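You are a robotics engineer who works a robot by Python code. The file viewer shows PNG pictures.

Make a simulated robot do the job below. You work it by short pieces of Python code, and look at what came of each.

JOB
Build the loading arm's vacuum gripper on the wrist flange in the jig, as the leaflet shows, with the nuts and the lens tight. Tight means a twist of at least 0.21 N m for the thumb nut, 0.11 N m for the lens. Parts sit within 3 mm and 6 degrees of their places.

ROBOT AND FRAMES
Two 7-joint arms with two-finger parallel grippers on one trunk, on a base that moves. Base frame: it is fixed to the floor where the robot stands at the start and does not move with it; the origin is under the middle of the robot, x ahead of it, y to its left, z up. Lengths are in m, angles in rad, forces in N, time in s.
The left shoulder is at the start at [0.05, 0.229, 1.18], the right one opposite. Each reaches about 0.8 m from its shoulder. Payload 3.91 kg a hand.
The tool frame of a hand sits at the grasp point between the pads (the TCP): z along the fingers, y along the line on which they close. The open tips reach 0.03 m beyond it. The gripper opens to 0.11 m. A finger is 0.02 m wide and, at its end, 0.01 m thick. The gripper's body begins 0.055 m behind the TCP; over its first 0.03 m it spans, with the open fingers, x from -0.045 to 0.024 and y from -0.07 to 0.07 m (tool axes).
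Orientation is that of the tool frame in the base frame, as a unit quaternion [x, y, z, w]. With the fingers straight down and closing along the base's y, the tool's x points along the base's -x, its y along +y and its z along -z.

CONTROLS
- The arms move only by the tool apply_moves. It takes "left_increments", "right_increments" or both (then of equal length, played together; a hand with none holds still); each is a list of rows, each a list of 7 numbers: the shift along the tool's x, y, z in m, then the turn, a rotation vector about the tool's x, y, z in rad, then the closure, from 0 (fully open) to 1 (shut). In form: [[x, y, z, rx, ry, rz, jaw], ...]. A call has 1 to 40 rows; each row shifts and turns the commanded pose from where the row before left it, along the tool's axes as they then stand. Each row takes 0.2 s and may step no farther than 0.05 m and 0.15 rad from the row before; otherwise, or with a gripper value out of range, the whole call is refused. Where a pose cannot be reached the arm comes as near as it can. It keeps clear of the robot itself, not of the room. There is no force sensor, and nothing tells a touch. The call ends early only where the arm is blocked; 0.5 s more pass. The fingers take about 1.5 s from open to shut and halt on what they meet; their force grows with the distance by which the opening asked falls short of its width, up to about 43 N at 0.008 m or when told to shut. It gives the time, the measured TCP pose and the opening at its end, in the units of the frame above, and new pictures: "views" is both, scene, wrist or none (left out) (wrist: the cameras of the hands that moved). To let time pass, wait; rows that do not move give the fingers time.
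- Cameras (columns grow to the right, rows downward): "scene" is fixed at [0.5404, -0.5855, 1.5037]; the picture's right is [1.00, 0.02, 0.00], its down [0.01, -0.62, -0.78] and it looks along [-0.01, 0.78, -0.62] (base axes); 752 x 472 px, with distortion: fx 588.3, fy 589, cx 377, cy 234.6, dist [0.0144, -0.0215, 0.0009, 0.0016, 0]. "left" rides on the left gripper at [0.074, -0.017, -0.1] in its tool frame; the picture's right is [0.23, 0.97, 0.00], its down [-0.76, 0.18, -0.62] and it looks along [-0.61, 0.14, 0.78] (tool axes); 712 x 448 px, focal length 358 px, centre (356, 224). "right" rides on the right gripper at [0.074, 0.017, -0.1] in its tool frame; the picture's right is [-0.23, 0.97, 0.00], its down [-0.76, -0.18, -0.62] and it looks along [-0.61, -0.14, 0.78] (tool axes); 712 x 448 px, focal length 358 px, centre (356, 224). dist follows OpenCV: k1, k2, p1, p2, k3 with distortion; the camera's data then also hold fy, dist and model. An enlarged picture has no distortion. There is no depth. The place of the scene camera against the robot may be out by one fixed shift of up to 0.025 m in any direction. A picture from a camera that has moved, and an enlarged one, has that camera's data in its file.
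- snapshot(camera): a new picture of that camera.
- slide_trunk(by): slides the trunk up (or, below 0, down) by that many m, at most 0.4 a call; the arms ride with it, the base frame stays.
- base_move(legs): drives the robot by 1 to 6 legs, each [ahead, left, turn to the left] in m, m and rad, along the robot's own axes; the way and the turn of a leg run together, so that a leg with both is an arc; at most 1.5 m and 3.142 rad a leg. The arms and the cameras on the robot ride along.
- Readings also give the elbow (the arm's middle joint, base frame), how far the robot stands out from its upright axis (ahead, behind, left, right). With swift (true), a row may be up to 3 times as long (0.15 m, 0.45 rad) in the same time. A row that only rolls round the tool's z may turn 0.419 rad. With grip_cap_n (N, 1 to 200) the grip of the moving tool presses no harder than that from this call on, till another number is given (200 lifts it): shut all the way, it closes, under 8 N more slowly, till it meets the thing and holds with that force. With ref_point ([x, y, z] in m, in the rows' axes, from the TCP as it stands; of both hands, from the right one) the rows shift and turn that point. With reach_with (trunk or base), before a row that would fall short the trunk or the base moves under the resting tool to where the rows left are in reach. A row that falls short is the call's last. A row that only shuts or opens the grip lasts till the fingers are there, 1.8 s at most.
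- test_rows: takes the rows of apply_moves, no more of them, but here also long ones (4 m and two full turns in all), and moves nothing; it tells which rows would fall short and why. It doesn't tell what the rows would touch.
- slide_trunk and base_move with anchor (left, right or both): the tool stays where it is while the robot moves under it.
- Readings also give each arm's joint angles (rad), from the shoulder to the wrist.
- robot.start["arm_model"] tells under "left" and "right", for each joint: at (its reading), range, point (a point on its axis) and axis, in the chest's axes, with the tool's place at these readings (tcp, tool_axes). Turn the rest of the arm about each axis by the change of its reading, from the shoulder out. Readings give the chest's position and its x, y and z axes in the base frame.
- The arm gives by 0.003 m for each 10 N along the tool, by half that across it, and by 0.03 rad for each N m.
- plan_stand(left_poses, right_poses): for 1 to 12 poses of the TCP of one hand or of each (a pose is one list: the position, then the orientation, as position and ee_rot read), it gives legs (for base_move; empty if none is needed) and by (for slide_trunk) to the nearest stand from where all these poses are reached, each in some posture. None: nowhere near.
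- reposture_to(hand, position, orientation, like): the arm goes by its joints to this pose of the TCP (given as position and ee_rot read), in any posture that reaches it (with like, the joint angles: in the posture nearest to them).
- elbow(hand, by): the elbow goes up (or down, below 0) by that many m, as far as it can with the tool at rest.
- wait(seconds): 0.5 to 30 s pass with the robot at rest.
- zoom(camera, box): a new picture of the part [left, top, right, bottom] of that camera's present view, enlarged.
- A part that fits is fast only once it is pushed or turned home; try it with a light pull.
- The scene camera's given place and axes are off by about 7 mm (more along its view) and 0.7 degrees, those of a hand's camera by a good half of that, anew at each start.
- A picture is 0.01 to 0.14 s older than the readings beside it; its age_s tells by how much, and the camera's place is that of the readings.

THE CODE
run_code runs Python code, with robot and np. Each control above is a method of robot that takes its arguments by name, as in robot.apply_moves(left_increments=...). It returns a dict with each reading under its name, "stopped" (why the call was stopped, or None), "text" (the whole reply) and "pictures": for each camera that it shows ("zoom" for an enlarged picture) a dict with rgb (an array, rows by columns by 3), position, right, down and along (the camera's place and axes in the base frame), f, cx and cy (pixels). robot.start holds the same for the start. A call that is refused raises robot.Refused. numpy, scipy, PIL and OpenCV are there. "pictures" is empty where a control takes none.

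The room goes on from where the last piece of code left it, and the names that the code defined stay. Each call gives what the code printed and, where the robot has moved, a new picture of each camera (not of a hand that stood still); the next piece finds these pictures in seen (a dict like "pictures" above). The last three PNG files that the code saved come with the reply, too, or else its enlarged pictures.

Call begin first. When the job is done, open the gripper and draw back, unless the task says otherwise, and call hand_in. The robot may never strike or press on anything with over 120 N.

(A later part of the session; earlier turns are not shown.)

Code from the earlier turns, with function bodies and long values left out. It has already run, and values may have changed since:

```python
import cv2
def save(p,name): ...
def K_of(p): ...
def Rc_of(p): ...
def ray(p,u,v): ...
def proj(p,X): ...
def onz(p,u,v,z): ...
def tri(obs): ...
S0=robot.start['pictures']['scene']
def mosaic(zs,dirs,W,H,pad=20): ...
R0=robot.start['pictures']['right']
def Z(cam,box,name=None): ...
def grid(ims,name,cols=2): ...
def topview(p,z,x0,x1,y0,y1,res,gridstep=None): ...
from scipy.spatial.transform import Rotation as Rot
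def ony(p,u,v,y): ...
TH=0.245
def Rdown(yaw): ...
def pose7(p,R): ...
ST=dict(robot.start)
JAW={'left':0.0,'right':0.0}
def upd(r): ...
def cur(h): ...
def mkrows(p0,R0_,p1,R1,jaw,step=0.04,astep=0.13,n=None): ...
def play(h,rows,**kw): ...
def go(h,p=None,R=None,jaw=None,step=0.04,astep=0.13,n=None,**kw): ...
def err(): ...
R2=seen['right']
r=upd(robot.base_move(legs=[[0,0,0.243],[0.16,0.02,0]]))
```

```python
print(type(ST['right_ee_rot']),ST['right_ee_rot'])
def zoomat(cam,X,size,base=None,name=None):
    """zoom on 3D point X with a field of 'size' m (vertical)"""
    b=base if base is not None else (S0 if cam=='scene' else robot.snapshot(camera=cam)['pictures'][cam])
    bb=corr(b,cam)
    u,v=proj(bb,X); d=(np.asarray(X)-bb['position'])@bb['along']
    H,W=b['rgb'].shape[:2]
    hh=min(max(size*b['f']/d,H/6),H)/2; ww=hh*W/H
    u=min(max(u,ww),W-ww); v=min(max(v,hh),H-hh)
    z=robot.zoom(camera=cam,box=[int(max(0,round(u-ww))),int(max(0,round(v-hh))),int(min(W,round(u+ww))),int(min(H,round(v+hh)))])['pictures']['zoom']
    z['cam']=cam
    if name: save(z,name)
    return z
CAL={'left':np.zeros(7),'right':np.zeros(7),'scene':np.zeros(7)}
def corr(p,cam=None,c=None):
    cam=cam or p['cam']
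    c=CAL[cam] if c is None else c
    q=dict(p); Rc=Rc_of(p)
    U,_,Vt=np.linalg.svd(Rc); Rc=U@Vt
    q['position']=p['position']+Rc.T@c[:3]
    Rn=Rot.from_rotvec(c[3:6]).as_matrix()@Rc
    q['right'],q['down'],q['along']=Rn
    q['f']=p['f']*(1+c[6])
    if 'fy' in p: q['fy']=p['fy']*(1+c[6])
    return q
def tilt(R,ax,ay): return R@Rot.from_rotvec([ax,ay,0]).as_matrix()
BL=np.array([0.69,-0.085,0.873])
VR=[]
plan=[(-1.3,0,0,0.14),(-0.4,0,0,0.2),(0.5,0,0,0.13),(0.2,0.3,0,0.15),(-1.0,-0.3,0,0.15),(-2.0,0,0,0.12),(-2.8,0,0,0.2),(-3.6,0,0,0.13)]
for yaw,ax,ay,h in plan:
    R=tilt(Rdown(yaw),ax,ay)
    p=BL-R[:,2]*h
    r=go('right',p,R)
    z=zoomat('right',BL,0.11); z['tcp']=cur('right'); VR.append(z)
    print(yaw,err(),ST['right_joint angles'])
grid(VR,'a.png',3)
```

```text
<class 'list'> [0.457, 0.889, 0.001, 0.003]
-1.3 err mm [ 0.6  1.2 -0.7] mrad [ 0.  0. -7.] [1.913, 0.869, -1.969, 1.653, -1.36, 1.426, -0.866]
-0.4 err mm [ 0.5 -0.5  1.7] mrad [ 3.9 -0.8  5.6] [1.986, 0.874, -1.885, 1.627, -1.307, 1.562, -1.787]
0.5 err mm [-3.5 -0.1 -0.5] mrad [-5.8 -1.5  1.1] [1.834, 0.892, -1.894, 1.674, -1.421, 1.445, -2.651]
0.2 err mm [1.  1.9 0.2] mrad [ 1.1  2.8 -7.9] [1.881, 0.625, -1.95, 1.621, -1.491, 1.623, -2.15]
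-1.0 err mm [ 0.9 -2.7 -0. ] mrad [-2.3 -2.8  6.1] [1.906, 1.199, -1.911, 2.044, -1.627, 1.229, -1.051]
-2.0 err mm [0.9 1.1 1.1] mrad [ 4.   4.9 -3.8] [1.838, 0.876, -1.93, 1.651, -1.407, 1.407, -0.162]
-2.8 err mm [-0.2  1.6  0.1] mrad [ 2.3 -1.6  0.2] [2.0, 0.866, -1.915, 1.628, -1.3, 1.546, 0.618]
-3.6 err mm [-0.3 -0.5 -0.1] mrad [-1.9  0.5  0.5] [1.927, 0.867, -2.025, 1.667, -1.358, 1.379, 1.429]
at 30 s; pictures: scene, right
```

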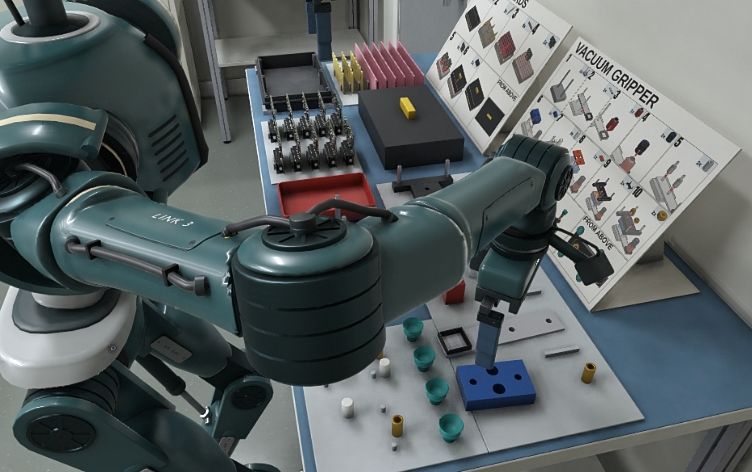

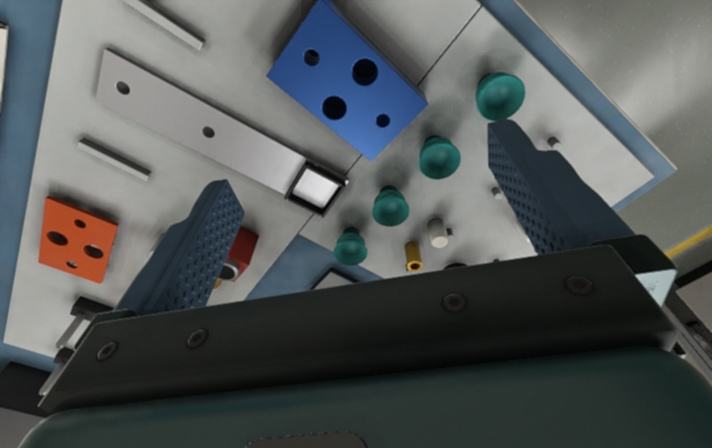

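View /workdir/runs/start0/a.png

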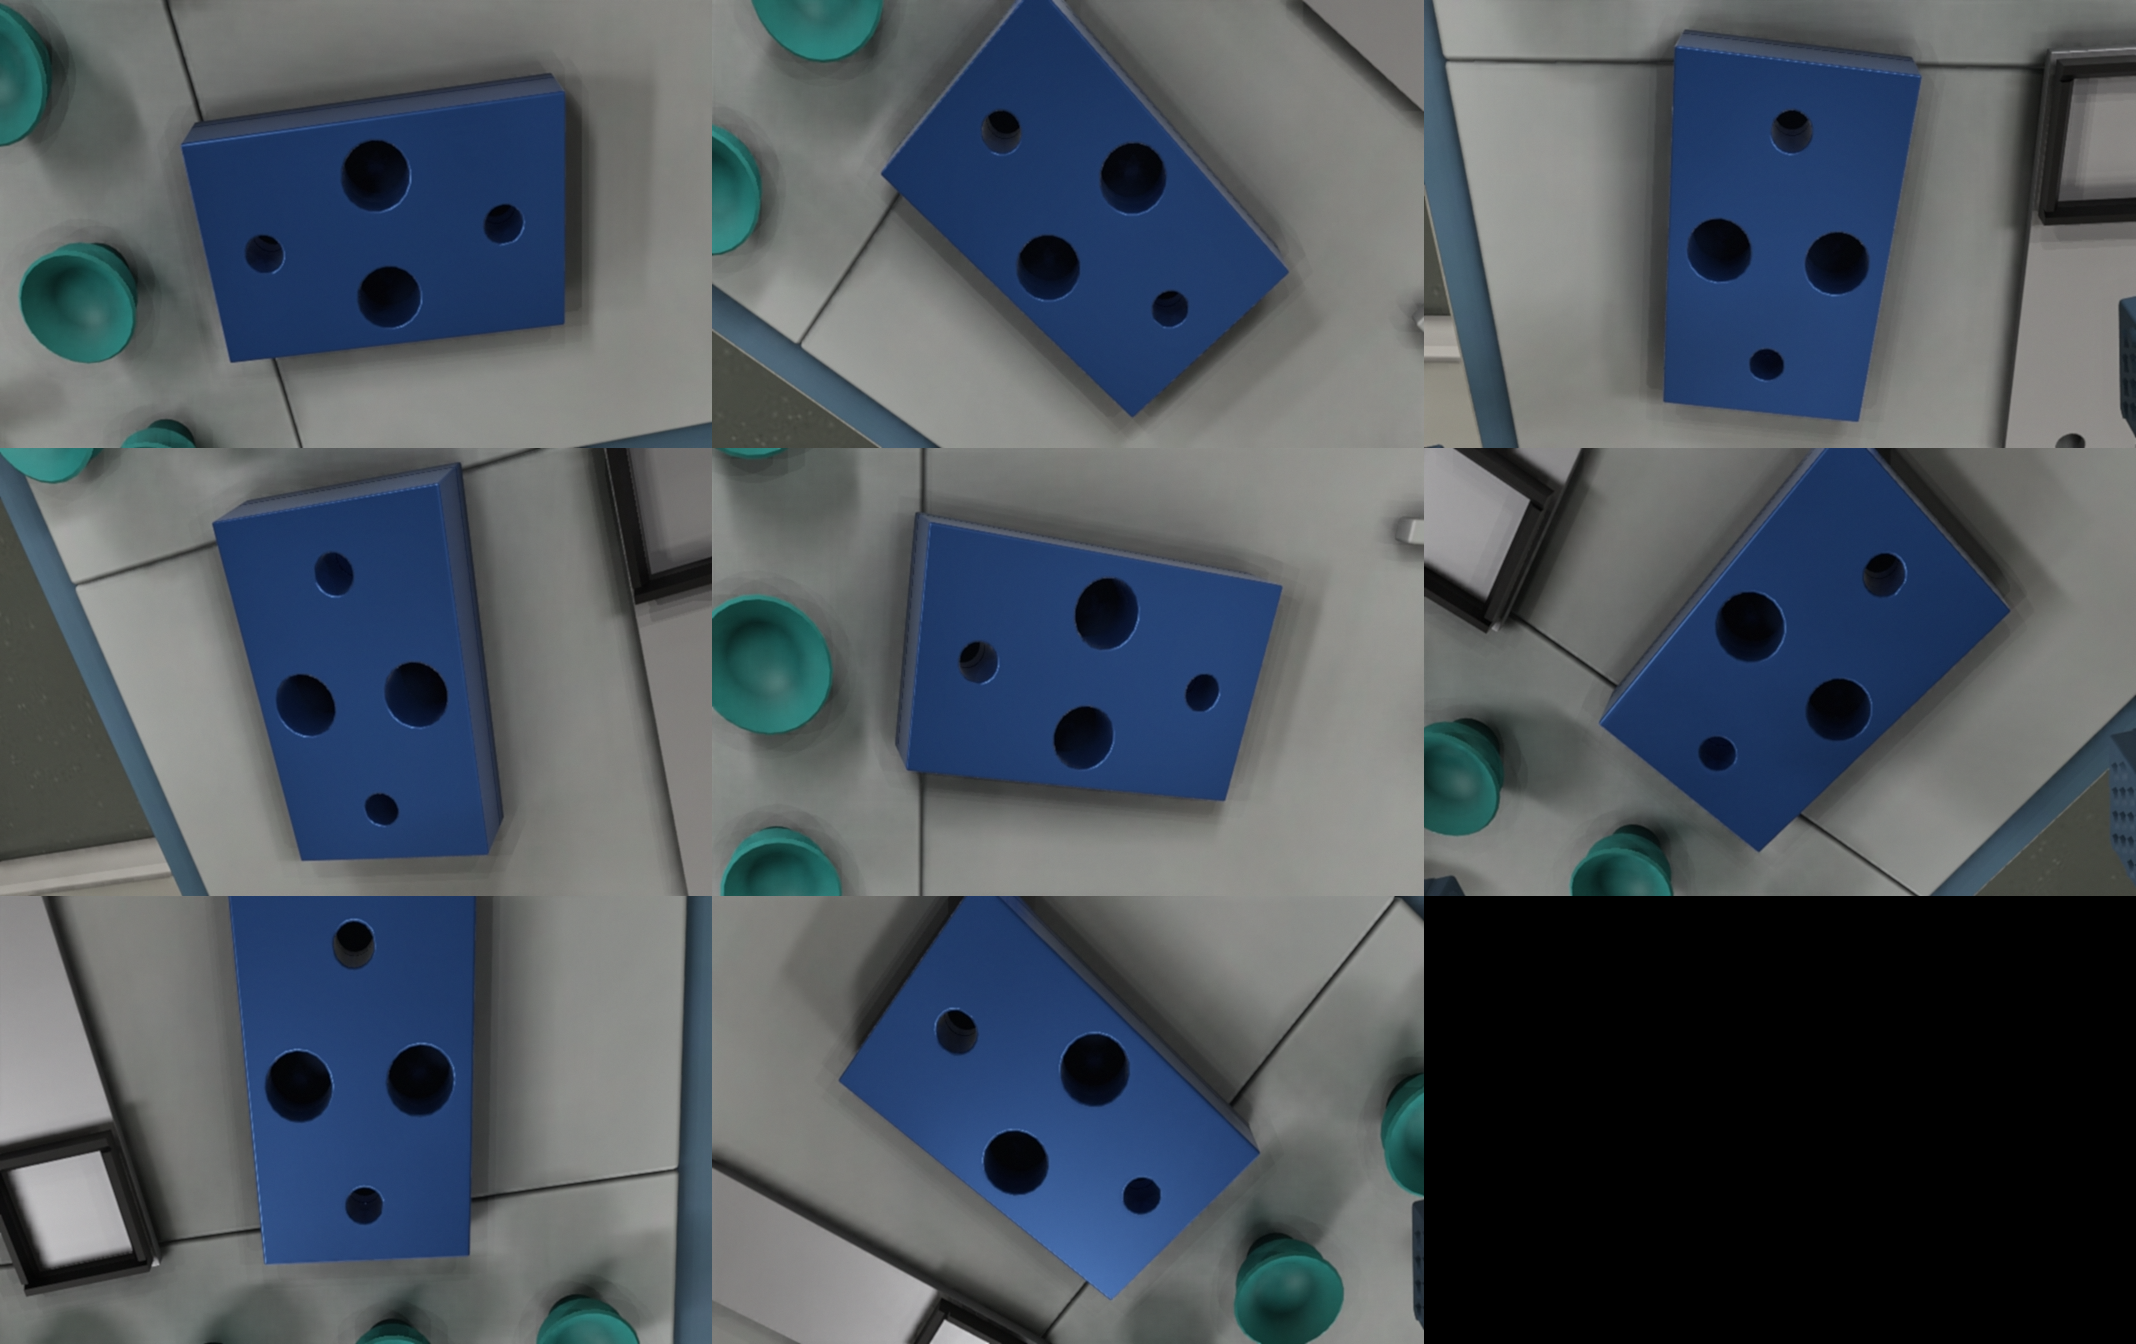

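```python
from scipy.optimize import least_squares
from scipy.ndimage import map_coordinates, gaussian_filter
def grads(p,sig=1.2):
    key='_g%.1f'%sig
    if key not in p:
        im=np.sqrt(p['rgb'].astype(np.float32)+8)
        p[key]=(np.stack([gaussian_filter(im[...,c],sig,order=(0,1)) for c in range(3)],-1),np.stack([gaussian_filter(im[...,c],sig,order=(1,0)) for c in range(3)],-1))
    return p[key]
def gsample(p,uv,n,sig=1.2):
    gx,gy=grads(p,sig)
    sh=uv.shape[:-1]
    u=uv[...,0].reshape(-1,sh[-1]).astype(np.float32); v=uv[...,1].reshape(-1,sh[-1]).astype(np.float32)
    a=cv2.remap(gx,u,v,cv2.INTER_LINEAR).reshape(*sh,3); b=cv2.remap(gy,u,v,cv2.INTER_LINEAR).reshape(*sh,3)
    return np.linalg.norm(a*n[...,0:1]+b*n[...,1:2],axis=-1)
def circ(C,r,N=72,Rm=None,a0=0,a1=2*np.pi):
    t=np.linspace(a0,a1,N,endpoint=False)
    P=np.stack([r*np.cos(t),r*np.sin(t),0*t],1); T=np.stack([-np.sin(t),np.cos(t),0*t],1)
    if Rm is not None: P=P@Rm.T;T=T@Rm.T
    return np.asarray(C)+P,T
def contour2d(q,P,T):
    uv=proj(q,P); t=proj(q,P+T*1e-4)-uv; t/=np.linalg.norm(t,axis=1)[:,None]
    return uv,np.stack([t[:,1],-t[:,0]],1)
def findcirc(p,C,r,rng=30,q=None,rs=(1.0,),fine=3.0,Rm=None):
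    q=q or corr(p)
    best=None
    for s in rs:
        uv,n=contour2d(q,*circ(C,r*s,Rm=Rm))
        g=np.arange(-rng,rng+1,1.0); D=np.stack(np.meshgrid(g,g),-1).reshape(-1,2)
        sc=np.sqrt(gsample(p,uv[None]+D[:,None],n[None],1.5)).mean(1)
        k=sc.argmax()
        if best is None or sc[k]>best[0]: best=(sc[k],D[k],s)
    sc,d,s=best
    uv,n=contour2d(q,*circ(C,r*s,Rm=Rm)); c0=proj(q,np.asarray(C,float))
    x=np.array([d[0],d[1],0.])
    for it in range(3):
        cu=uv+x[:2]+(uv-c0)*x[2]
        ss=np.arange(-fine,fine+.01,0.25)
        G=gsample(p,cu[:,None]+ss[None,:,None]*n[:,None],n[:,None])
        k=G.argmax(1); ok=(k>0)&(k<len(ss)-1); w=np.sqrt(np.minimum(G.max(1)/np.median(G.max(1)),1))*ok
        e=ss[k]; A=np.c_[n,((uv-c0)*n).sum(1)]
        dx=least_squares(lambda y:(A@y-e)*w,np.zeros(3),loss='soft_l1',f_scale=0.4).x
        x+=dx
    res=(A@dx-e)[ok]
    # picture coordinates are taken with pixel centres at +0.5
    return dict(uv=c0+x[:2]+0.5,r=r*s*(1+x[2]),score=sc,rms=float(np.median(abs(res))),ok=ok.mean(),pts=uv+x[:2]+(uv-c0)*x[2])
def draw(p,ptsl,col=(255,255,0)):
    im=p['rgb'].copy() if isinstance(p,dict) else p
    for pts in ptsl:
        for u,v in np.atleast_2d(pts):
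            if abs(u)<5000 and abs(v)<5000: cv2.circle(im,(int(round(u)),int(round(v))),0,col,-1)
    return im
man=[[(265,253),(504,223),(376,175),(389,296)],
[(289,131),(458,308),(421,178),(336,267)],
[(368,131),(342,364),(413,263),(295,250)],
[(334,126),(381,361),(416,246),(305,257)],
[(267,214),(490,244),(395,165),(371,289)],
[(293,305),(460,126),(326,178),(415,261)],
[(364,308),(353,47),(298,189),(421,183)],
[(429,299),(244,135),(303,266),(382,173)]]
HB=[tri([(corr(VR[i]),*man[i][j]) for i in range(8)])[0] for j in range(4)]
print(np.round(HB,4))
obsR=[]
for i,p in enumerate(VR):
    for j in range(4):
        C=onz(corr(p),*man[i][j],HB[j][2])
        f=findcirc(p,C,[0.0048,0.0048,0.008,0.008][j],rng=4,rs=(0.92,1,1.08))
        obsR.append((i,j,f['uv'])); print(i,j,f['uv'].round(1),round(f['r']*1e3,2),round(f['rms'],2),end=' | ')
    print()
def ba(views,obs,X0,cam,usef=False,sp=0.0004,sr=0.0008):
    nv=len(views)
    def res(x):
        c=np.r_[x[:6],x[6] if usef else 0]; X=x[7:7+3*len(X0)].reshape(-1,3); N=x[7+3*len(X0):].reshape(nv,6)
        qs=[corr(views[i],cam,c+np.r_[N[i],0]) for i in range(nv)]
        o=[(proj(qs[i],X[j])-uv)/0.5 for i,j,uv in obs]
        return np.r_[np.ravel(o),(N[:,:3]/sp).ravel(),(N[:,3:]/sr).ravel(),x[:3]/0.004,x[3:6]/0.008,x[6]/0.01]
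    s=least_squares(res,np.r_[np.zeros(7),np.ravel(X0),np.zeros(6*nv)],x_scale=0.001)
    cov=np.linalg.inv(s.jac.T@s.jac)
    x=s.x
    print('cal',(x[:7]*1e3).round(2),'sd',(np.sqrt(np.diag(cov))[:7]*1e3).round(2),'pix rms',np.std(s.fun[:2*len(obs)])*0.5)
    print('view noise',(x[7+3*len(X0):].reshape(nv,6)*1e3).round(2))
    return x[:7],x[7:7+3*len(X0)].reshape(-1,3)
c,X=ba(VR,obsR,HB,'right'); print(X.round(4),np.linalg.norm(X[0]-X[1]),np.linalg.norm(X[2]-X[3]))
```

```text
[[ 0.667  -0.089   0.8809]
 [ 0.7238 -0.0798  0.881 ]
 [ 0.6931 -0.0701  0.8808]
 [ 0.6978 -0.0987  0.8806]]
0 0 [264.  254.3] 4.54 0.23 | 0 1 [503.4 224.3] 4.5 0.24 | 0 2 [375.4 176.8] 7.72 0.24 | 0 3 [389.1 297.9] 7.73 0.23 | 
1 0 [289.1 132.5] 4.49 0.26 | 1 1 [458.2 309. ] 4.48 0.24 | 1 2 [421.1 179.1] 7.72 0.23 | 1 3 [336.3 268.2] 7.73 0.24 | 
2 0 [367.9 132.3] 4.47 0.27 | 2 1 [342.7 364.8] 4.38 0.24 | 2 2 [412.9 264. ] 7.65 0.27 | 2 3 [295.4 251.1] 7.63 0.24 | 
3 0 [334.1 126.3] 4.47 0.25 | 3 1 [381.7 361.4] 4.39 0.24 | 3 2 [416.1 247.4] 7.61 0.26 | 3 3 [305.5 257.7] 7.62 0.25 | 
4 0 [266.7 214.5] 4.47 0.26 | 4 1 [490.2 244.9] 4.43 0.24 | 4 2 [394.9 166.4] 7.67 0.24 | 4 3 [371.7 290.3] 7.63 0.24 | 
5 0 [293.2 305.9] 4.52 0.25 | 5 1 [459.8 127.7] 4.52 0.25 | 5 2 [325.9 180. ] 7.72 0.24 | 5 3 [414.4 262.6] 7.71 0.24 | 
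6 0 [364.3 310.2] 4.61 0.25 | 6 1 [353.6  49.9] 4.63 0.25 | 6 2 [298.8 191.4] 7.84 0.24 | 6 3 [420.3 185.4] 7.82 0.24 | 
7 0 [429.8 300.1] 4.64 0.24 | 7 1 [244.7 136.9] 4.58 0.3 | 7 2 [303.9 267.7] 7.79 0.24 | 7 3 [382.8 175.2] 7.81 0.25 | 
cal [ 2.28 -1.34 -2.34 -0.93 11.22  3.43  0.  ] sd [ 1.01  1.21  2.15  3.38  5.14  6.42 10.  ] pix rms 0.34399373688912194
view noise [[-0.47 -0.77  0.   -0.74  0.44  0.19]
 [-0.23 -0.1   0.18 -0.01  0.51 -0.26]
 [ 0.17  0.24 -0.09  0.24  0.09 -0.42]
 [-0.06  0.41  0.09  0.48  0.09 -0.04]
 [-0.09  0.13 -0.12 -0.14 -0.35  0.89]
 [ 0.44 -0.14 -0.13 -0.16 -0.3  -0.29]
 [ 0.25  0.32  0.11  0.43 -0.46  0.13]
 [ 0.   -0.11 -0.06 -0.1   0.09 -0.16]]
[[ 0.6662 -0.089   0.8755]
 [ 0.7245 -0.0797  0.8756]
 [ 0.693  -0.0698  0.8756]
 [ 0.6977 -0.099   0.8755]] 0.059058272649321404 0.02956191655228508
at 30 s; pictures: none, as the robot has not moved
```

```python
CAL['right']=c.copy(); HB=X.copy(); BL=X.mean(0)
def tcp_for(h,R,X,u,v,dist):
    """TCP position so that X shows at pixel (u,v) of hand h at that distance"""
    s=1 if h=='right' else -1
    right=np.array([-0.227*s,0.974,0]);down=np.array([-0.761,-0.177*s,-0.624]);al=np.array([-0.607,-0.142*s,0.782])
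    d=al+right*(u-356)/358+down*(v-224)/358; d/=np.linalg.norm(d)
    return np.asarray(X)-R@(np.array([0.074,0.017*s,-0.1])+d*dist)
plan=[(-3.0,0,0.35,380,190,0.25),(-2.0,0,0,110,110,0.33),(-1.5,0,0,620,80,0.33),(-1.3,0,0.4,370,190,0.22),(-1.3,0,-0.45,360,90,0.24),(-0.6,0,0,370,200,0.42),(0.0,0,0,110,100,0.3),(0.2,0,0,620,70,0.3),(0.2,0,0,380,70,0.42),(-0.5,0.0,0,380,90,0.19)]
for yaw,ax,ay,u,v,d in plan:
    R=tilt(Rdown(yaw),ax,ay); p=tcp_for('right',R,BL,u,v,d)
    print(p.round(3),(p+R[:,2]*0.03).round(3))
```

```text
[ 0.716 -0.079  0.999] [ 0.726 -0.078  0.971]
[ 0.852 -0.177  1.033] [ 0.852 -0.177  1.003]
[ 0.512 -0.053  1.037] [ 0.512 -0.053  1.007]
[ 0.695 -0.075  0.971] [ 0.692 -0.064  0.943]
[ 0.678 -0.032  0.991] [ 0.682 -0.045  0.964]
[0.573 0.025 1.12 ] [0.573 0.025 1.09 ]
[0.725 0.077 1.013] [0.725 0.077 0.983]
[ 0.701 -0.252  1.015] [ 0.701 -0.252  0.985]
[ 0.66  -0.109  1.18 ] [ 0.66  -0.109  1.15 ]
[ 0.7   -0.104  0.956] [ 0.7   -0.104  0.926]
at 30 s; pictures: none, as the robot has not moved
```

```python
def addview(h,views,obs,Xs,rs,size=0.11,rng=25):
    z=zoomat(h,np.mean(Xs,0),size); z['tcp']=cur(h); views.append(z); i=len(views)-1
    q=corr(z); pts=[]
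    # joint shift search
    uv=[];n=[]
    for X,r in zip(Xs,rs):
        a,b=contour2d(q,*circ(X,r,36)); uv.append(a);n.append(b)
    uv=np.vstack(uv);n=np.vstack(n)
    g=np.arange(-rng,rng+1,1.0); D=np.stack(np.meshgrid(g,g),-1).reshape(-1,2)
    d=D[np.sqrt(gsample(z,uv[None]+D[:,None],n[None],1.5)).mean(1).argmax()]
    q2=dict(q); q2['cx']+=d[0]; q2['cy']+=d[1]
    for j,(X,r) in enumerate(zip(Xs,rs)):
        f=findcirc(z,X,r,rng=4,q=q2)
        if f['ok']>0.8 and f['rms']<0.5: obs.append((i,j,f['uv'])); pts.append(f['pts'])
    z['dr']=draw(z,pts)
    return d,len(pts)
rB=[0.0046,0.0046,0.0078,0.0078]
n0=len(VR)
for yaw,ax,ay,u,v,d in [plan[k] for k in (0,2,3,4,5,6,7,8,9)]:
    R=tilt(Rdown(yaw),ax,ay); p=tcp_for('right',R,BL,u,v,d)
    r=go('right',p,R)
    print(yaw,err(),addview('right',VR,obsR,HB,rB))
c,X=ba(VR,obsR,HB,'right'); print(X.round(4),np.linalg.norm(X[0]-X[1]),np.linalg.norm(X[2]-X[3]))
grid([cv2.resize(v['dr'],None,fx=.7,fy=.7,interpolation=cv2.INTER_AREA) for v in VR[n0:]],'a.png',3)
```

```text
-3.0 err mm [-0.6 -0.2  0.1] mrad [-4.7 -5.   1.8] (array([-2., -6.]), 4)
-1.5 err mm [ 0.8 -0.9  0.5] mrad [1.3 4.3 5.5] (array([-15.,  -7.]), 4)
-1.3 err mm [-0.9 -2.1 -1.7] mrad [10.4  4.6 -1. ] (array([ -3., -11.]), 4)
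-1.3 err mm [1.8 1.  1.9] mrad [-6.5 -9.4 -2.6] (array([-3.,  2.]), 4)
-0.6 err mm [-0.4  0.2  0. ] mrad [-3.2  3.1  0.8] (array([ 9., -6.]), 4)
0.0 err mm [-0.3  1.1 -0.3] mrad [2. 2. 0.] (array([10., -3.]), 4)
0.2 err mm [-0.9  1.  -0.8] mrad [ 4.2 -1.6 -5.6] (array([-5., -3.]), 4)
0.2 err mm [ 0.7 -1.9  1.9] mrad [ 0.2 -2.   2.3] (array([ 3., -2.]), 4)
-0.5 err mm [-0.6 -0.8 -3.7] mrad [-6.8  5.9 -5.5] (array([0., 3.]), 4)
cal [ 2.95  0.74 -7.34  0.34 15.13  0.51 -0.  ] sd [ 0.39  0.53  0.57  1.53  1.36  1.4  10.  ] pix rms 0.25522075755066037
view noise [[-0.59 -0.96 -0.05 -0.95  0.55  0.26]
 [-0.05 -0.15  0.03 -0.13  0.29 -0.33]
 [ 0.48  0.11  0.03  0.1  -0.2  -0.53]
 [-0.19  0.39  0.17  0.46  0.18  0.08]
 [ 0.27 -0.16 -0.21 -0.46 -0.71  0.77]
 [ 0.14 -0.27 -0.06 -0.28 -0.05 -0.19]
 [ 0.07  0.6   0.09  0.77 -0.26  0.22]
 [-0.04  0.14  0.17  0.2   0.15 -0.19]
 [ 0.13 -0.19  0.06 -0.2  -0.1  -0.1 ]
 [ 0.67  0.59 -0.39  0.41 -1.   -0.88]
 [ 0.28  0.61  0.09  0.56 -0.25  0.01]
 [ 0.5  -0.06 -0.11 -0.1  -0.47 -0.12]
 [-0.86 -0.18 -0.01 -0.26  1.48 -0.02]
 [ 0.07  0.64  0.28  0.69 -0.25  0.4 ]
 [-0.37 -0.14  0.08 -0.11  0.39  0.17]
 [-0.21  0.06  0.04  0.13  0.2   0.33]
 [-0.27 -1.02 -0.29 -0.82  0.2   0.13]]
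[[ 0.6656 -0.0887  0.8774]
 [ 0.7247 -0.0795  0.8774]
 [ 0.6929 -0.0693  0.8775]
 [ 0.6975 -0.0989  0.8774]] 0.059868788835559406 0.029961380192353122
at 47 s; pictures: scene, right, a.png
```

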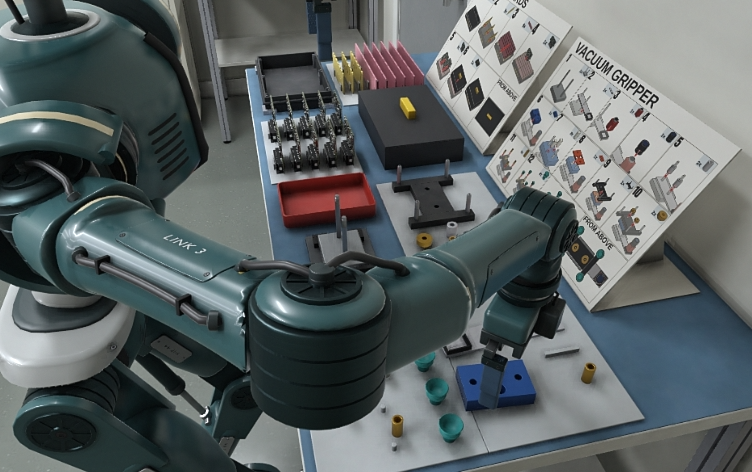

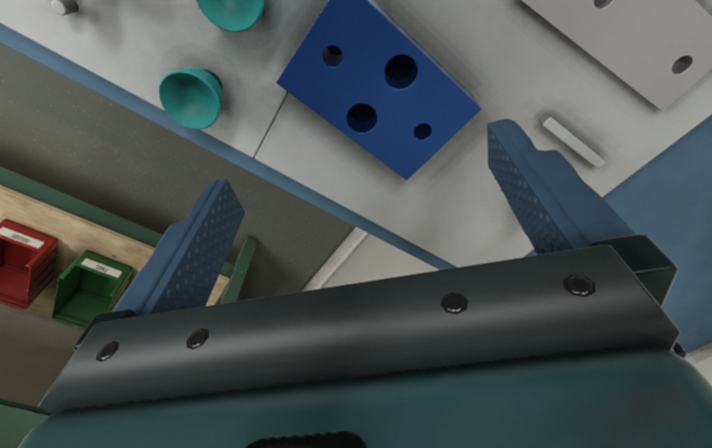

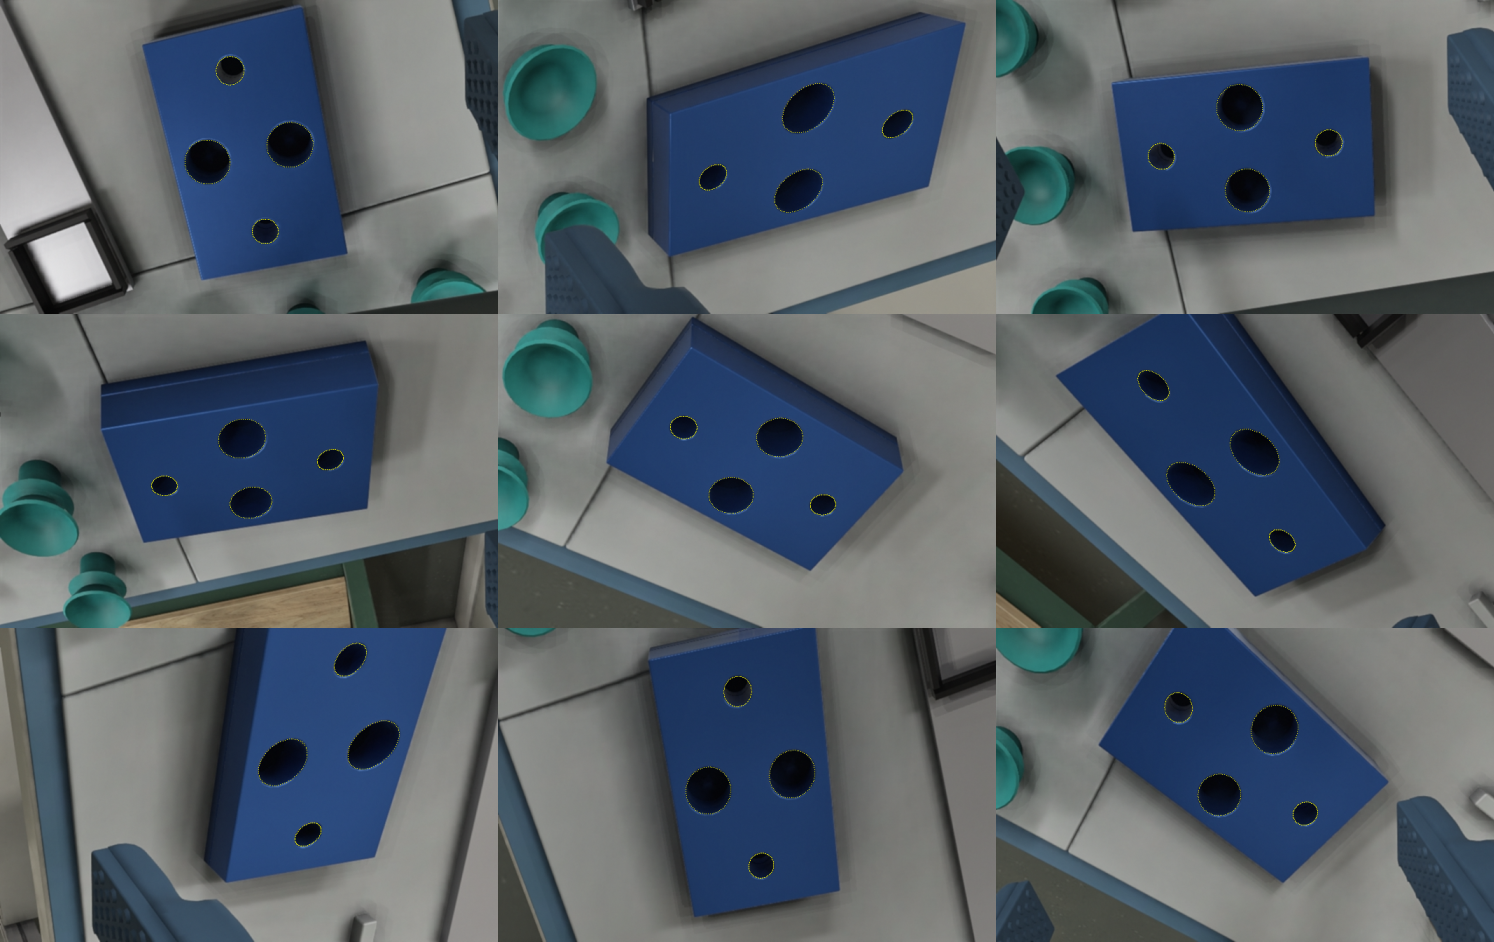

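```python
CAL['right']=c.copy(); HB=X.copy(); BL=X.mean(0)
# nominal hand-eye
Ms=[Rc_of(v)@v['tcp'][1] for v in VR]; M=Rot.from_matrix(np.array(Ms)).mean().as_matrix()
ts=np.array([v['tcp'][1].T@(v['position']-v['tcp'][0]) for v in VR])
print(M.round(4),ts.mean(0).round(5),ts.std(0).round(5))
HE={'right':(M,ts.mean(0))}
F=np.diag([1,-1,1.]); HE['left']=(np.diag([-1,1,1.])@M@F,F@ts.mean(0)); print(HE['left'])
def toolpose(p,h=None):
    h=h or p['cam']; M,t=HE[h]; U,_,Vt=np.linalg.svd(Rc_of(p)); R=(U@Vt).T@M
    return p['position']-R@t,R
def pnp(views,obs,i,Xs):
    ob=[(j,uv) for k,j,uv in obs if k==i]
    q=corr(views[i]); return np.mean([onz(q,*uv,Xs[j][2])-Xs[j] for j,uv in ob],0)
for k,row in enumerate([[0]*7,[0]*7,[0.001,0,0,0,0,0,0],[0.001,0,0,0,0,0,0],[-0.001,0,0,0,0,0,0],[-0.001,0,0,0,0,0,0],None,[0,0.0005,0,0,0,0,0],[0,-0.0005,0,0,0,0,0]]):
    if row is None: upd(robot.wait(seconds=1))
    else: upd(robot.apply_moves(right_increments=[row]))
    vv=[];oo=[]; addview('right',vv,oo,HB,rB,rng=10)
    p,R=toolpose(vv[0]); e=pnp(vv,oo,0,HB)
    if k==0: Pk,Rk=p,R
    print(row,(Rk.T@(p-Pk)*1e3).round(2),(Rot.from_matrix(Rk.T@R).as_rotvec()*1e3).round(2),'block err',(Rk.T@e*1e3).round(2),ST['time_s'])
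def tipmodel(h,gap=None):
    gap=gap or ST[h+'_finger_gap']; pts=[]
    for s in(-1,1):
        for x in(-0.01,0.01):
            pts+= [[x,s*gap/2,z] for z in np.linspace(-0.02,0.03,100)]
        pts+=[[x,s*gap/2,0.03] for x in np.linspace(-0.01,0.01,40)]
        pts+=[[0.01,s*(gap/2+y),0.03] for y in np.linspace(0,0.01,20)]
    return np.array(pts)
p,R=toolpose(vv[0]); ims=[]
for s in(-1,1):
    z=zoomat('right',p+R@[0,s*0.055,0.02],0.03); pp,RR=toolpose(z)
    ims.append(draw(z,[proj(corr(z),pp+tipmodel('right')@RR.T)-0.5]))
grid(ims,'a.png')
```

```text
[[-2.273e-01  9.738e-01 -1.000e-04]
 [-7.614e-01 -1.778e-01 -6.234e-01]
 [-6.071e-01 -1.416e-01  7.819e-01]] [ 0.07354  0.01714 -0.10044] [0.00067 0.0007  0.00092]
(array([[ 2.27278015e-01,  9.73829906e-01,  1.32432449e-04],
       [-7.61443005e-01,  1.77794714e-01, -6.23372753e-01],
       [-6.07082576e-01,  1.41578082e-01,  7.81924800e-01]]), array([ 0.07353882, -0.0171423 , -0.1004358 ]))
[0, 0, 0, 0, 0, 0, 0] [0. 0. 0.] [0. 0. 0.] block err [-1.69  0.68 -0.  ] 47.2
[0, 0, 0, 0, 0, 0, 0] [2.1  0.4  0.85] [ 0.38  0.85 -0.84] block err [ 1.06  0.92 -0.01] 47.5
[0.001, 0, 0, 0, 0, 0, 0] [ 1.75  1.54 -0.27] [ 0.83  0.78 -2.31] block err [ 0.35  1.77 -0.01] 48.0
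[0.001, 0, 0, 0, 0, 0, 0] [2.28 0.85 0.77] [ 0.06  2.43 -0.57] block err [ 0.45  0.59 -0.  ] 48.4
[-0.001, 0, 0, 0, 0, 0, 0] [1.88 0.55 0.83] [-1.41  1.44 -1.62] block err [ 0.22  0.67 -0.01] 49.0
[-0.001, 0, 0, 0, 0, 0, 0] [1.97 0.51 0.93] [-1.34  1.54 -1.8 ] block err [ 0.68  0.18 -0.  ] 49.3
None [2.   0.61 0.92] [-1.23  1.45 -2.04] block err [ 0.62  0.25 -0.  ] 50.3
[0, 0.0005, 0, 0, 0, 0, 0] [ 0.42  0.71 -0.52] [ 0.12  2.51 -2.15] block err [-0.82  0.1   0.  ] 50.7
[0, -0.0005, 0, 0, 0, 0, 0] [ 2.32  0.51 -0.13] [ 1.41  0.01 -1.56] block err [ 0.96 -0.14 -0.  ] 51.2
at 51 s; pictures: scene, a.png
```

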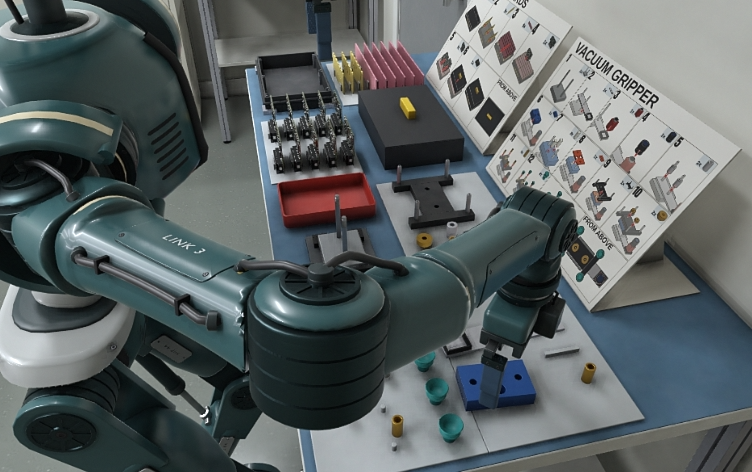

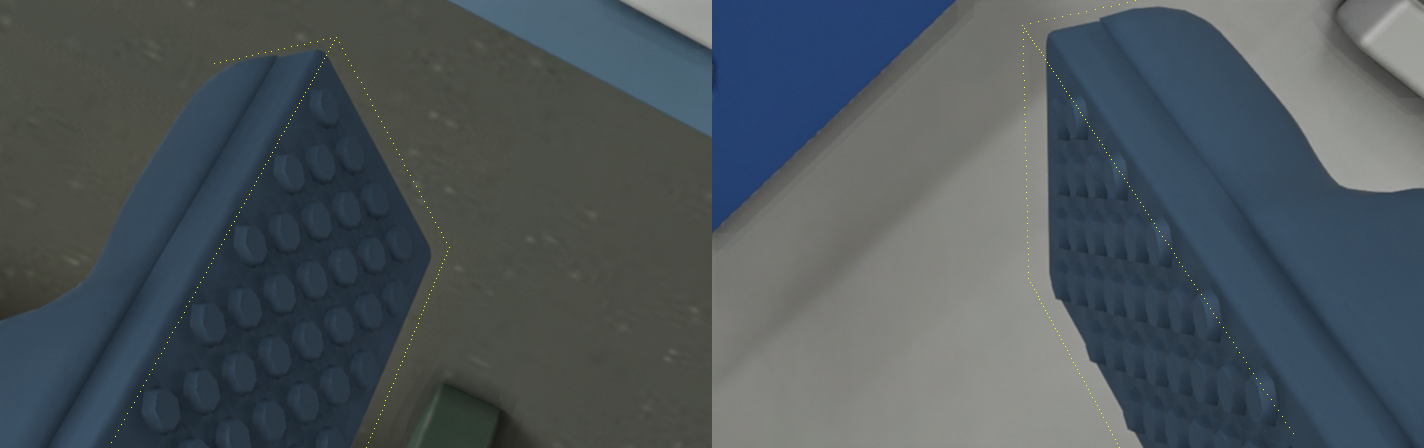

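```python
def truth():
    vv=[];oo=[]; addview('right',vv,oo,HB,rB,rng=14)
    p,R=toolpose(vv[0]); q=corr(vv[0])
    def res(d):
        q2=dict(q); q2['position']=q['position']+d
        return np.ravel([proj(q2,HB[j])-uv for _,j,uv in oo])
    d=least_squares(res,np.zeros(3),x_scale=1e-3).x
    return R.T@(p+d-BL),p,R   # tool position relative to the block, in tool axes
t0,Pk,Rk=truth()
seq=[[0.0005,0,0]]*6+[[-0.0005,0,0]]*6+[[0,0.001,0]]*3+[[0,-0.001,0]]*3+[[0,0,0]]*2+[[0,0,-0.001]]*3+[[0,0,0.001]]*3
cum=np.zeros(3)
for s in seq:
    upd(robot.apply_moves(right_increments=[s+[0,0,0,0]])); cum+=s
    t,p,R=truth()
    print((cum*1e3).round(1),'true',((t-t0)*1e3).round(2),'read',(Rk.T@(p-Pk)*1e3).round(1),(Rk.T@(cur('right')[0]-Pk)*1e3).round(1),(Rot.from_matrix(Rk.T@R).as_rotvec()*1e3).round(1))
```

```text
[0.5 0.  0. ] true [ 0.13 -0.68 -0.18] read [-0.5  1.6  0.1] [-0.5  0.1  0.6] [-2.1  2.9 -1.1]
[1. 0. 0.] true [ 0.47 -0.03 -0.18] read [-0.6  1.7  0.2] [-0.5  0.1  0.7] [-2.1  3.1 -1. ]
[1.5 0.  0. ] true [ 1.1  -0.28 -0.35] read [ 0.4 -0.1 -0. ] [ 1.1 -0.2 -1.6] [-1.8  3.3 -0.3]
[2. 0. 0.] true [ 1.41 -0.49 -0.83] read [-0.3 -0.4 -0.1] [-0.4 -0.4 -0.6] [-1.2  1.3 -0.4]
[2.5 0.  0. ] true [ 1.65 -0.21 -0.18] read [ 1.9 -0.6  0.7] [0.6 0.1 1.1] [0.9 2.1 0.1]
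[3. 0. 0.] true [ 2.43  0.23 -0.03] read [2.  1.  1.7] [ 2.5 -1.   0. ] [-0.4  1.8 -0.4]
[2.5 0.  0. ] true [ 2.79 -0.08 -0.07] read [2.  1.  1.6] [ 2.4 -0.9 -0.1] [-0.6  1.7 -0.6]
[2. 0. 0.] true [ 2.79 -0.08 -0.23] read [1.9 1.  1.5] [ 2.3 -1.  -0.1] [-0.6  1.7 -0.6]
[1.5 0.  0. ] true [ 2.16 -0.17 -0.37] read [0.5 0.8 0.3] [ 0.5 -1.6 -0.4] [-3.2  3.4 -1.5]
[1. 0. 0.] true [ 1.42 -0.45 -0.19] read [0.5 0.7 0.3] [ 0.5 -1.6 -0.3] [-3.1  3.4 -1.2]
[0.5 0.  0. ] true [ 1.01 -0.53 -0.35] read [-1.5  0.2 -0.7] [0.1 0.3 0. ] [-0.7  2.1 -0.6]
[0. 0. 0.] true [ 0.31 -0.12 -0.96] read [-1.5 -0.4 -0.2] [-0.2 -0.1  0. ] [-0.4  0.6 -1.3]
[0. 1. 0.] true [-0.32  0.55 -0.35] read [-0.9  1.2 -0.5] [-1.7  1.  -0.2] [-0.4  3.2  0.7]
[0. 2. 0.] true [ 0.15  1.22 -0.18] read [0.2 1.5 0.1] [-0.4  3.  -0.7] [-2.1  2.2 -0.3]
[0. 3. 0.] true [ 0.11  2.35 -0.17] read [-1.  4. -0.] [-0.5  3.7 -0.2] [-1.3  1.5  0.9]
[0. 2. 0.] true [-0.1   1.95  0.13] read [-1.5  1.7  0.4] [-0.   0.9  0.5] [-2.7  1.4  0.5]
[0. 1. 0.] true [-0.01  1.08 -0.19] read [-1.6 -0.4 -0.3] [-1.7  0.3  0.4] [-0.7  2.2  1.4]
[0. 0. 0.] true [-0.5   0.22 -0.04] read [-0.9  0.2  0.6] [-2.7 -0.2  0.9] [-1.8  2.2 -1.1]
[0. 0. 0.] true [-0.82 -0.36  0.01] read [-0.8  0.3  0.6] [-2.6 -0.1  0.9] [-1.7  2.1 -1.3]
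[0. 0. 0.] true [-0.85 -0.37 -0.02] read [-0.8  0.3  0.6] [-2.6 -0.1  0.9] [-1.7  2.1 -1.3]
[ 0.  0. -1.] true [-0.77 -0.43 -0.45] read [-0.9  0.2  1. ] [-1.  -0.1 -0.2] [-2.3  3.2  0.3]
[ 0.  0. -2.] true [-0.29 -0.6  -1.36] read [-1.1 -0.  -1.7] [-0.5 -0.3 -2.8] [-1.   0.9 -0.6]
[ 0.  0. -3.] true [-0.58 -0.45 -2.71] read [-1.5  0.  -3.4] [-1.7 -0.8 -2.7] [-0.8  3.7  0.8]
[ 0.  0. -2.] true [-0.45 -0.55 -2.68] read [-1.6 -0.1 -2.5] [-1.7 -0.4 -0.9] [-0.1  2.8 -0.5]
[ 0.  0. -1.] true [-0.48 -0.46 -1.64] read [-1.6 -0.8 -0.3] [-1.3 -1.2 -0.3] [ 0.3  1.6 -0.3]
[0. 0. 0.] true [-0.5  -0.5  -0.45] read [-1.2 -0.8  0.7] [-2.7 -2.1  0.1] [-0.3  1.6  0.4]
at 63 s; pictures: scene, 198_zoom.png, 201_zoom.png, 204_zoom.png
```

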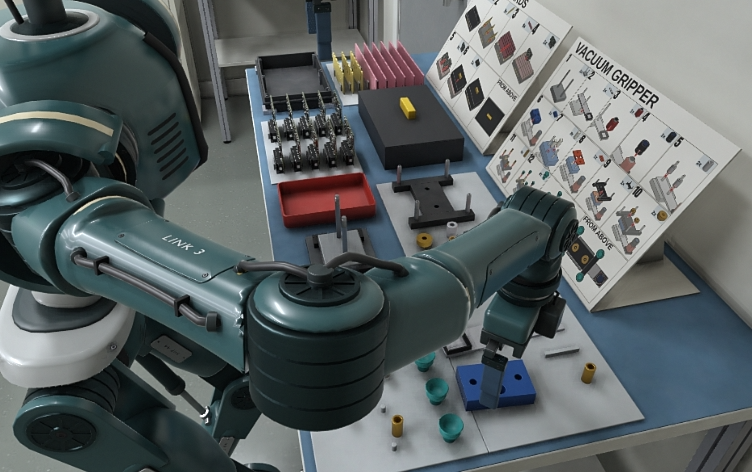

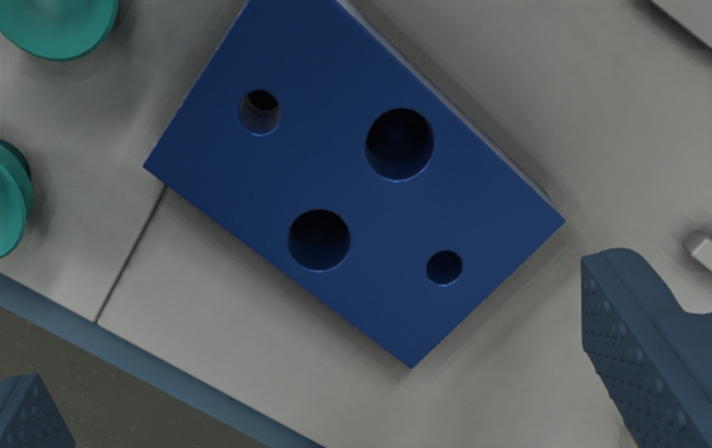

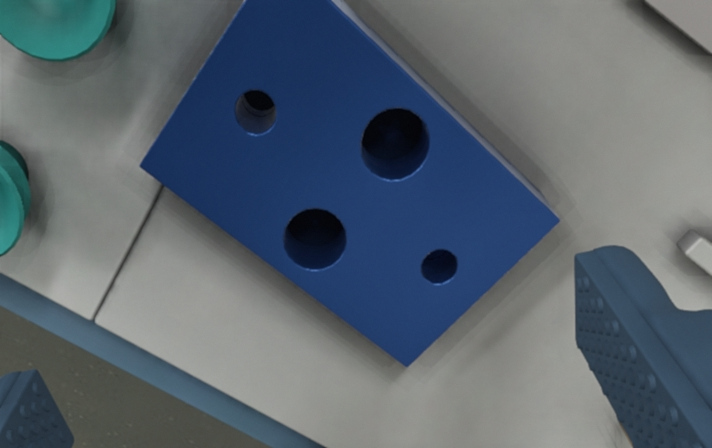

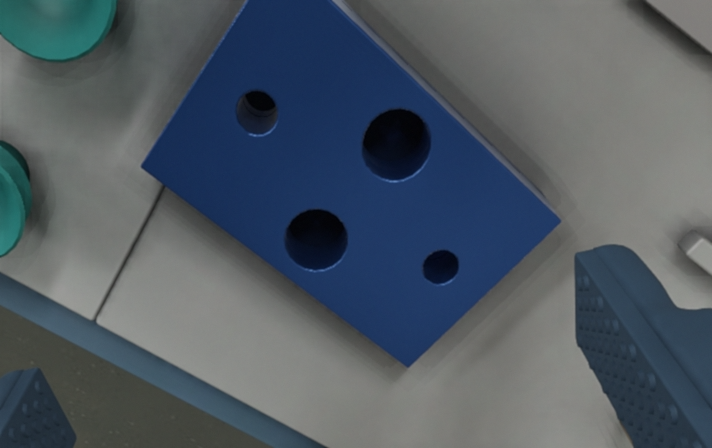

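```python
CMD={};NC={}
def resync(h):
    CMD[h]=cur(h); NC[h]=1
def fuse(h,gmin=0.08):
    NC[h]+=1; g=max(1/NC[h],gmin); p,R=CMD[h]; pm,Rm=cur(h)
    CMD[h]=(p+g*(pm-p),Rot.from_rotvec(g*Rot.from_matrix(Rm@R.T).as_rotvec()).as_matrix()@R)
resync('left');resync('right')
def run(h,rows,free=True,quiet=False,**kw):
    for i in range(0,len(rows),40):
        ch=rows[i:i+40]
        r=upd(robot.apply_moves(**{h+'_increments':ch},**kw))
        p,R=CMD[h]
        for w in ch:
            p=p+R@np.array(w[:3]); R=R@Rot.from_rotvec(w[3:6]).as_matrix()
        CMD[h]=(p,R); pm,Rm=cur(h)
        ST['err']=(pm-p,Rot.from_matrix(Rm@R.T).as_rotvec())
        bad=[l for l in r['text'].split('\n') if 'reach' in l or 'short' in l or 'block' in l or 'stop' in l]
        if bad or r.get('stopped'):
            print('!!',bad,r.get('stopped'),err()); resync(h); raise RuntimeError('move fell short')
    if free: fuse(h)
    return r
def go(h,p=None,R=None,jaw=None,step=0.04,astep=0.13,n=None,free=True,**kw):
    p0,R0_=CMD[h]
    p=p0 if p is None else np.array(p,float); R=R0_ if R is None else R
    if jaw is not None: JAW[h]=jaw
    return run(h,mkrows(p0,R0_,p,R,JAW[h],step,astep,n),free=free,**kw)
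def rel(h,d,**kw): return go(h,CMD[h][0]+np.array(d,float),**kw)
U=np.array([np.cos(TH),np.sin(TH),0]);V=np.array([-np.sin(TH),np.cos(TH),0]);EZ=np.array([0,0,1.])
off=np.array([0.010,0.010,0])
OB={k:np.array(v)+off for k,v in dict(slA=(0.812,-0.072,.884),slB=(0.655,0.198,.884),slC=(0.531,-0.036,.884),slD=(0.557,-0.159,.884),
 f1=(0.541,-0.067,.88),f2=(0.494,-0.132,.88),lens=(0.473,-0.047,.89),c1=(0.582,0,.885),c2=(0.596,-0.054,.885),c3=(0.611,-0.108,.885),c4=(0.623,-0.162,.885),
 n1=(0.608,0.219,.868),n2=(0.635,0.142,.868),sp1=(0.657,0.235,.88),sp2=(0.687,0.137,.88),cam=(0.647,0.083,.9),
 bh1=(0.785,0.028,.862),bh2=(0.727,0.010,.862),sock=(0.639,-0.018,.866),orange=(0.738,0.19,.866),fh1=(0.62,0.373,.867),fh2=(0.636,0.313,.867)).items()}
OB['st1']=np.array([0.466,0.213,0.958]);OB['st2']=np.array([0.481,0.155,0.958])
SV={k:[] for k in OB}
def visible(q,X,h):
    u,v=proj(q,X)
    if not(25<u<690 and 20<v<235): return False
    if h=='left': u=712-u
    if ST[h+'_finger_gap']>0.1:
        if u<260 and v>165: return False
        if u>470 and v>105+max(0,(u-520)*0.55): return False
    return True
def survey(h,names=None,size=0.045):
    b=robot.snapshot(camera=h)['pictures'][h]; b['cam']=h; q=corr(b); got=[]
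    for k in (names or OB):
        if visible(q,OB[k],h):
            z=zoomat(h,OB[k],size if k not in('orange','sock') else 0.09,base=b); SV[k].append(z); got.append(k)
    print(got); return b
FULL=[]
rel('right',[0,0,0.1])
for p,yaw in [((0.56,-0.10,1.05),TH),((0.58,-0.06,1.05),-1.3),((0.72,-0.02,1.03),-1.3),((0.72,-0.02,1.03),TH),((0.66,0.14,1.05),TH),((0.66,0.14,1.05),-1.3),((0.5,0.14,1.08),-1.3),((0.52,0.14,1.08),TH)]:
    go('right',p,Rdown(yaw)); print(err()); FULL.append(survey('right'))
grid([FULL[0],FULL[3],FULL[5],FULL[7]],'a.png')
```

```text
err mm [-0.9  0.2  0.2] mrad [-0.   0.   3.7]
['slC', 'slD', 'f1', 'c2', 'c3', 'c4', 'sock']
err mm [0.1 0.7 0.3] mrad [ 4.4 -0.8 -4.2]
['slA', 'slC', 'slD', 'f1', 'f2', 'lens', 'c2', 'c3', 'c4']
err mm [ 0.9  0.2 -1.3] mrad [2.8 0.4 0.2]
['slC', 'f1', 'c1', 'c2', 'sock']
err mm [0.5 0.7 0.7] mrad [1.7 2.2 7.7]
['slA', 'sp2', 'bh1', 'bh2', 'orange']
err mm [-1.7  1.5 -1.4] mrad [1.5 4.2 1.7]
['slB', 'n2', 'sp1', 'sp2', 'cam', 'bh2', 'sock', 'orange', 'fh2']
err mm [0.7 0.8 0.9] mrad [2.4 3.2 0.2]
['c1', 'n2', 'sp2', 'cam', 'bh2', 'sock', 'st2']
err mm [-0.4  1.6  2.1] mrad [2.8 0.4 3. ]
['slC', 'c1', 'n2', 'sp2', 'st2']
err mm [-0.8  0.1  1.2] mrad [ 4.2 -1.5  5.7]
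['slB', 'slC', 'slD', 'f1', 'c1', 'c2', 'n1', 'n2', 'sp1', 'sp2', 'cam', 'st2']
at 81 s; pictures: scene, right, a.png
```

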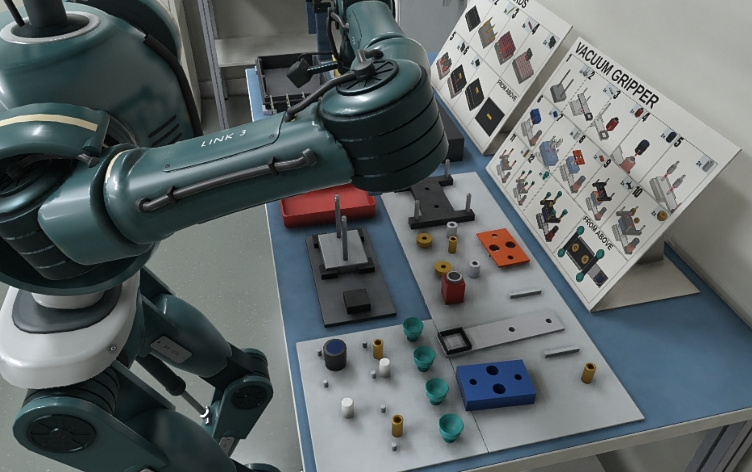

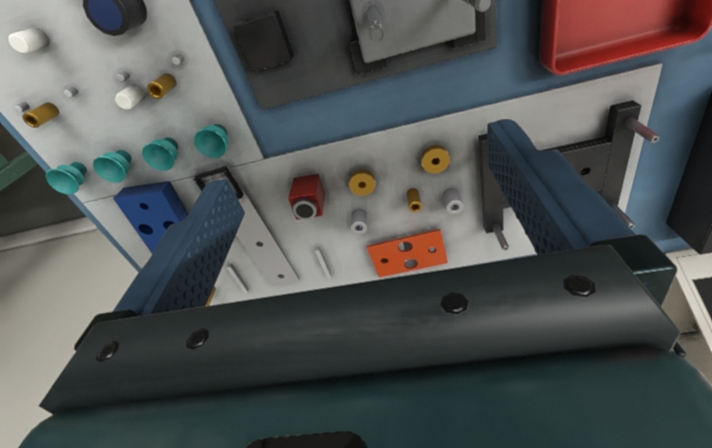

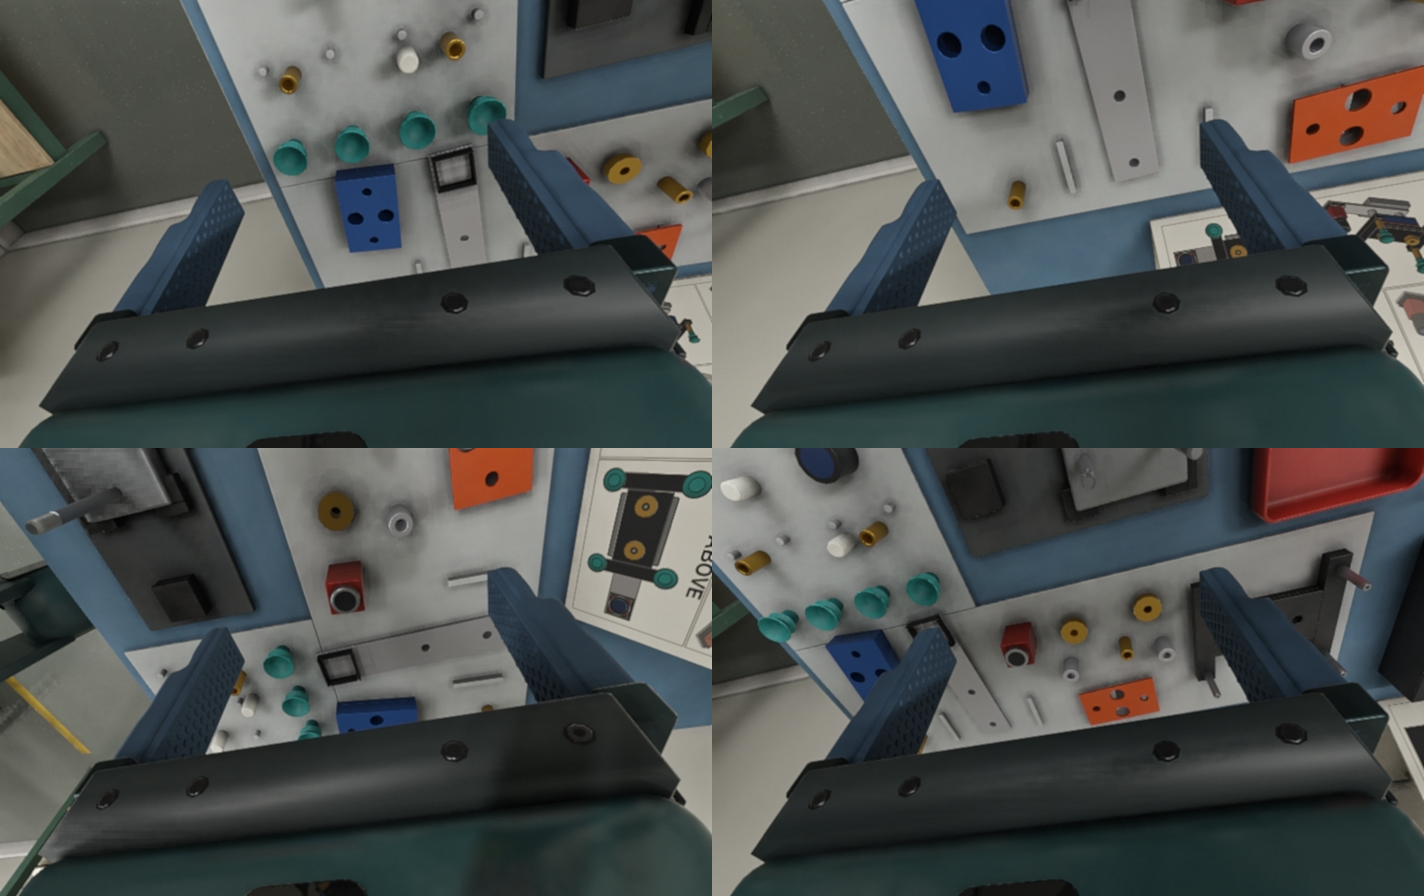

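```python
go('right',[0.50,-0.16,1.12],Rdown(TH-0.3)); FULL.append(survey('right'))
def small(p,s=0.5): return cv2.resize(p['rgb'] if isinstance(p,dict) else p,None,fx=s,fy=s,interpolation=cv2.INTER_AREA)
grid([small(z) for k in('cam','n2','sp2','sock') for z in SV[k][:4]+[SV[k][0]]*(4-len(SV[k][:4]))],'a.png',4)
grid([small(z) for k in('c2','slC','f1','st2') for z in SV[k][:4]+[SV[k][0]]*(4-len(SV[k][:4]))],'b.png',4)
grid([SV['lens'][0],SV['orange'][0],SV['orange'][1],SV['bh1'][0]],'c.png')
```

```text
['slC', 'slD', 'f1', 'f2', 'c1', 'c3', 'c4', 'sp2', 'cam']
at 83 s; pictures: scene, right, a.png, b.png, c.png
```

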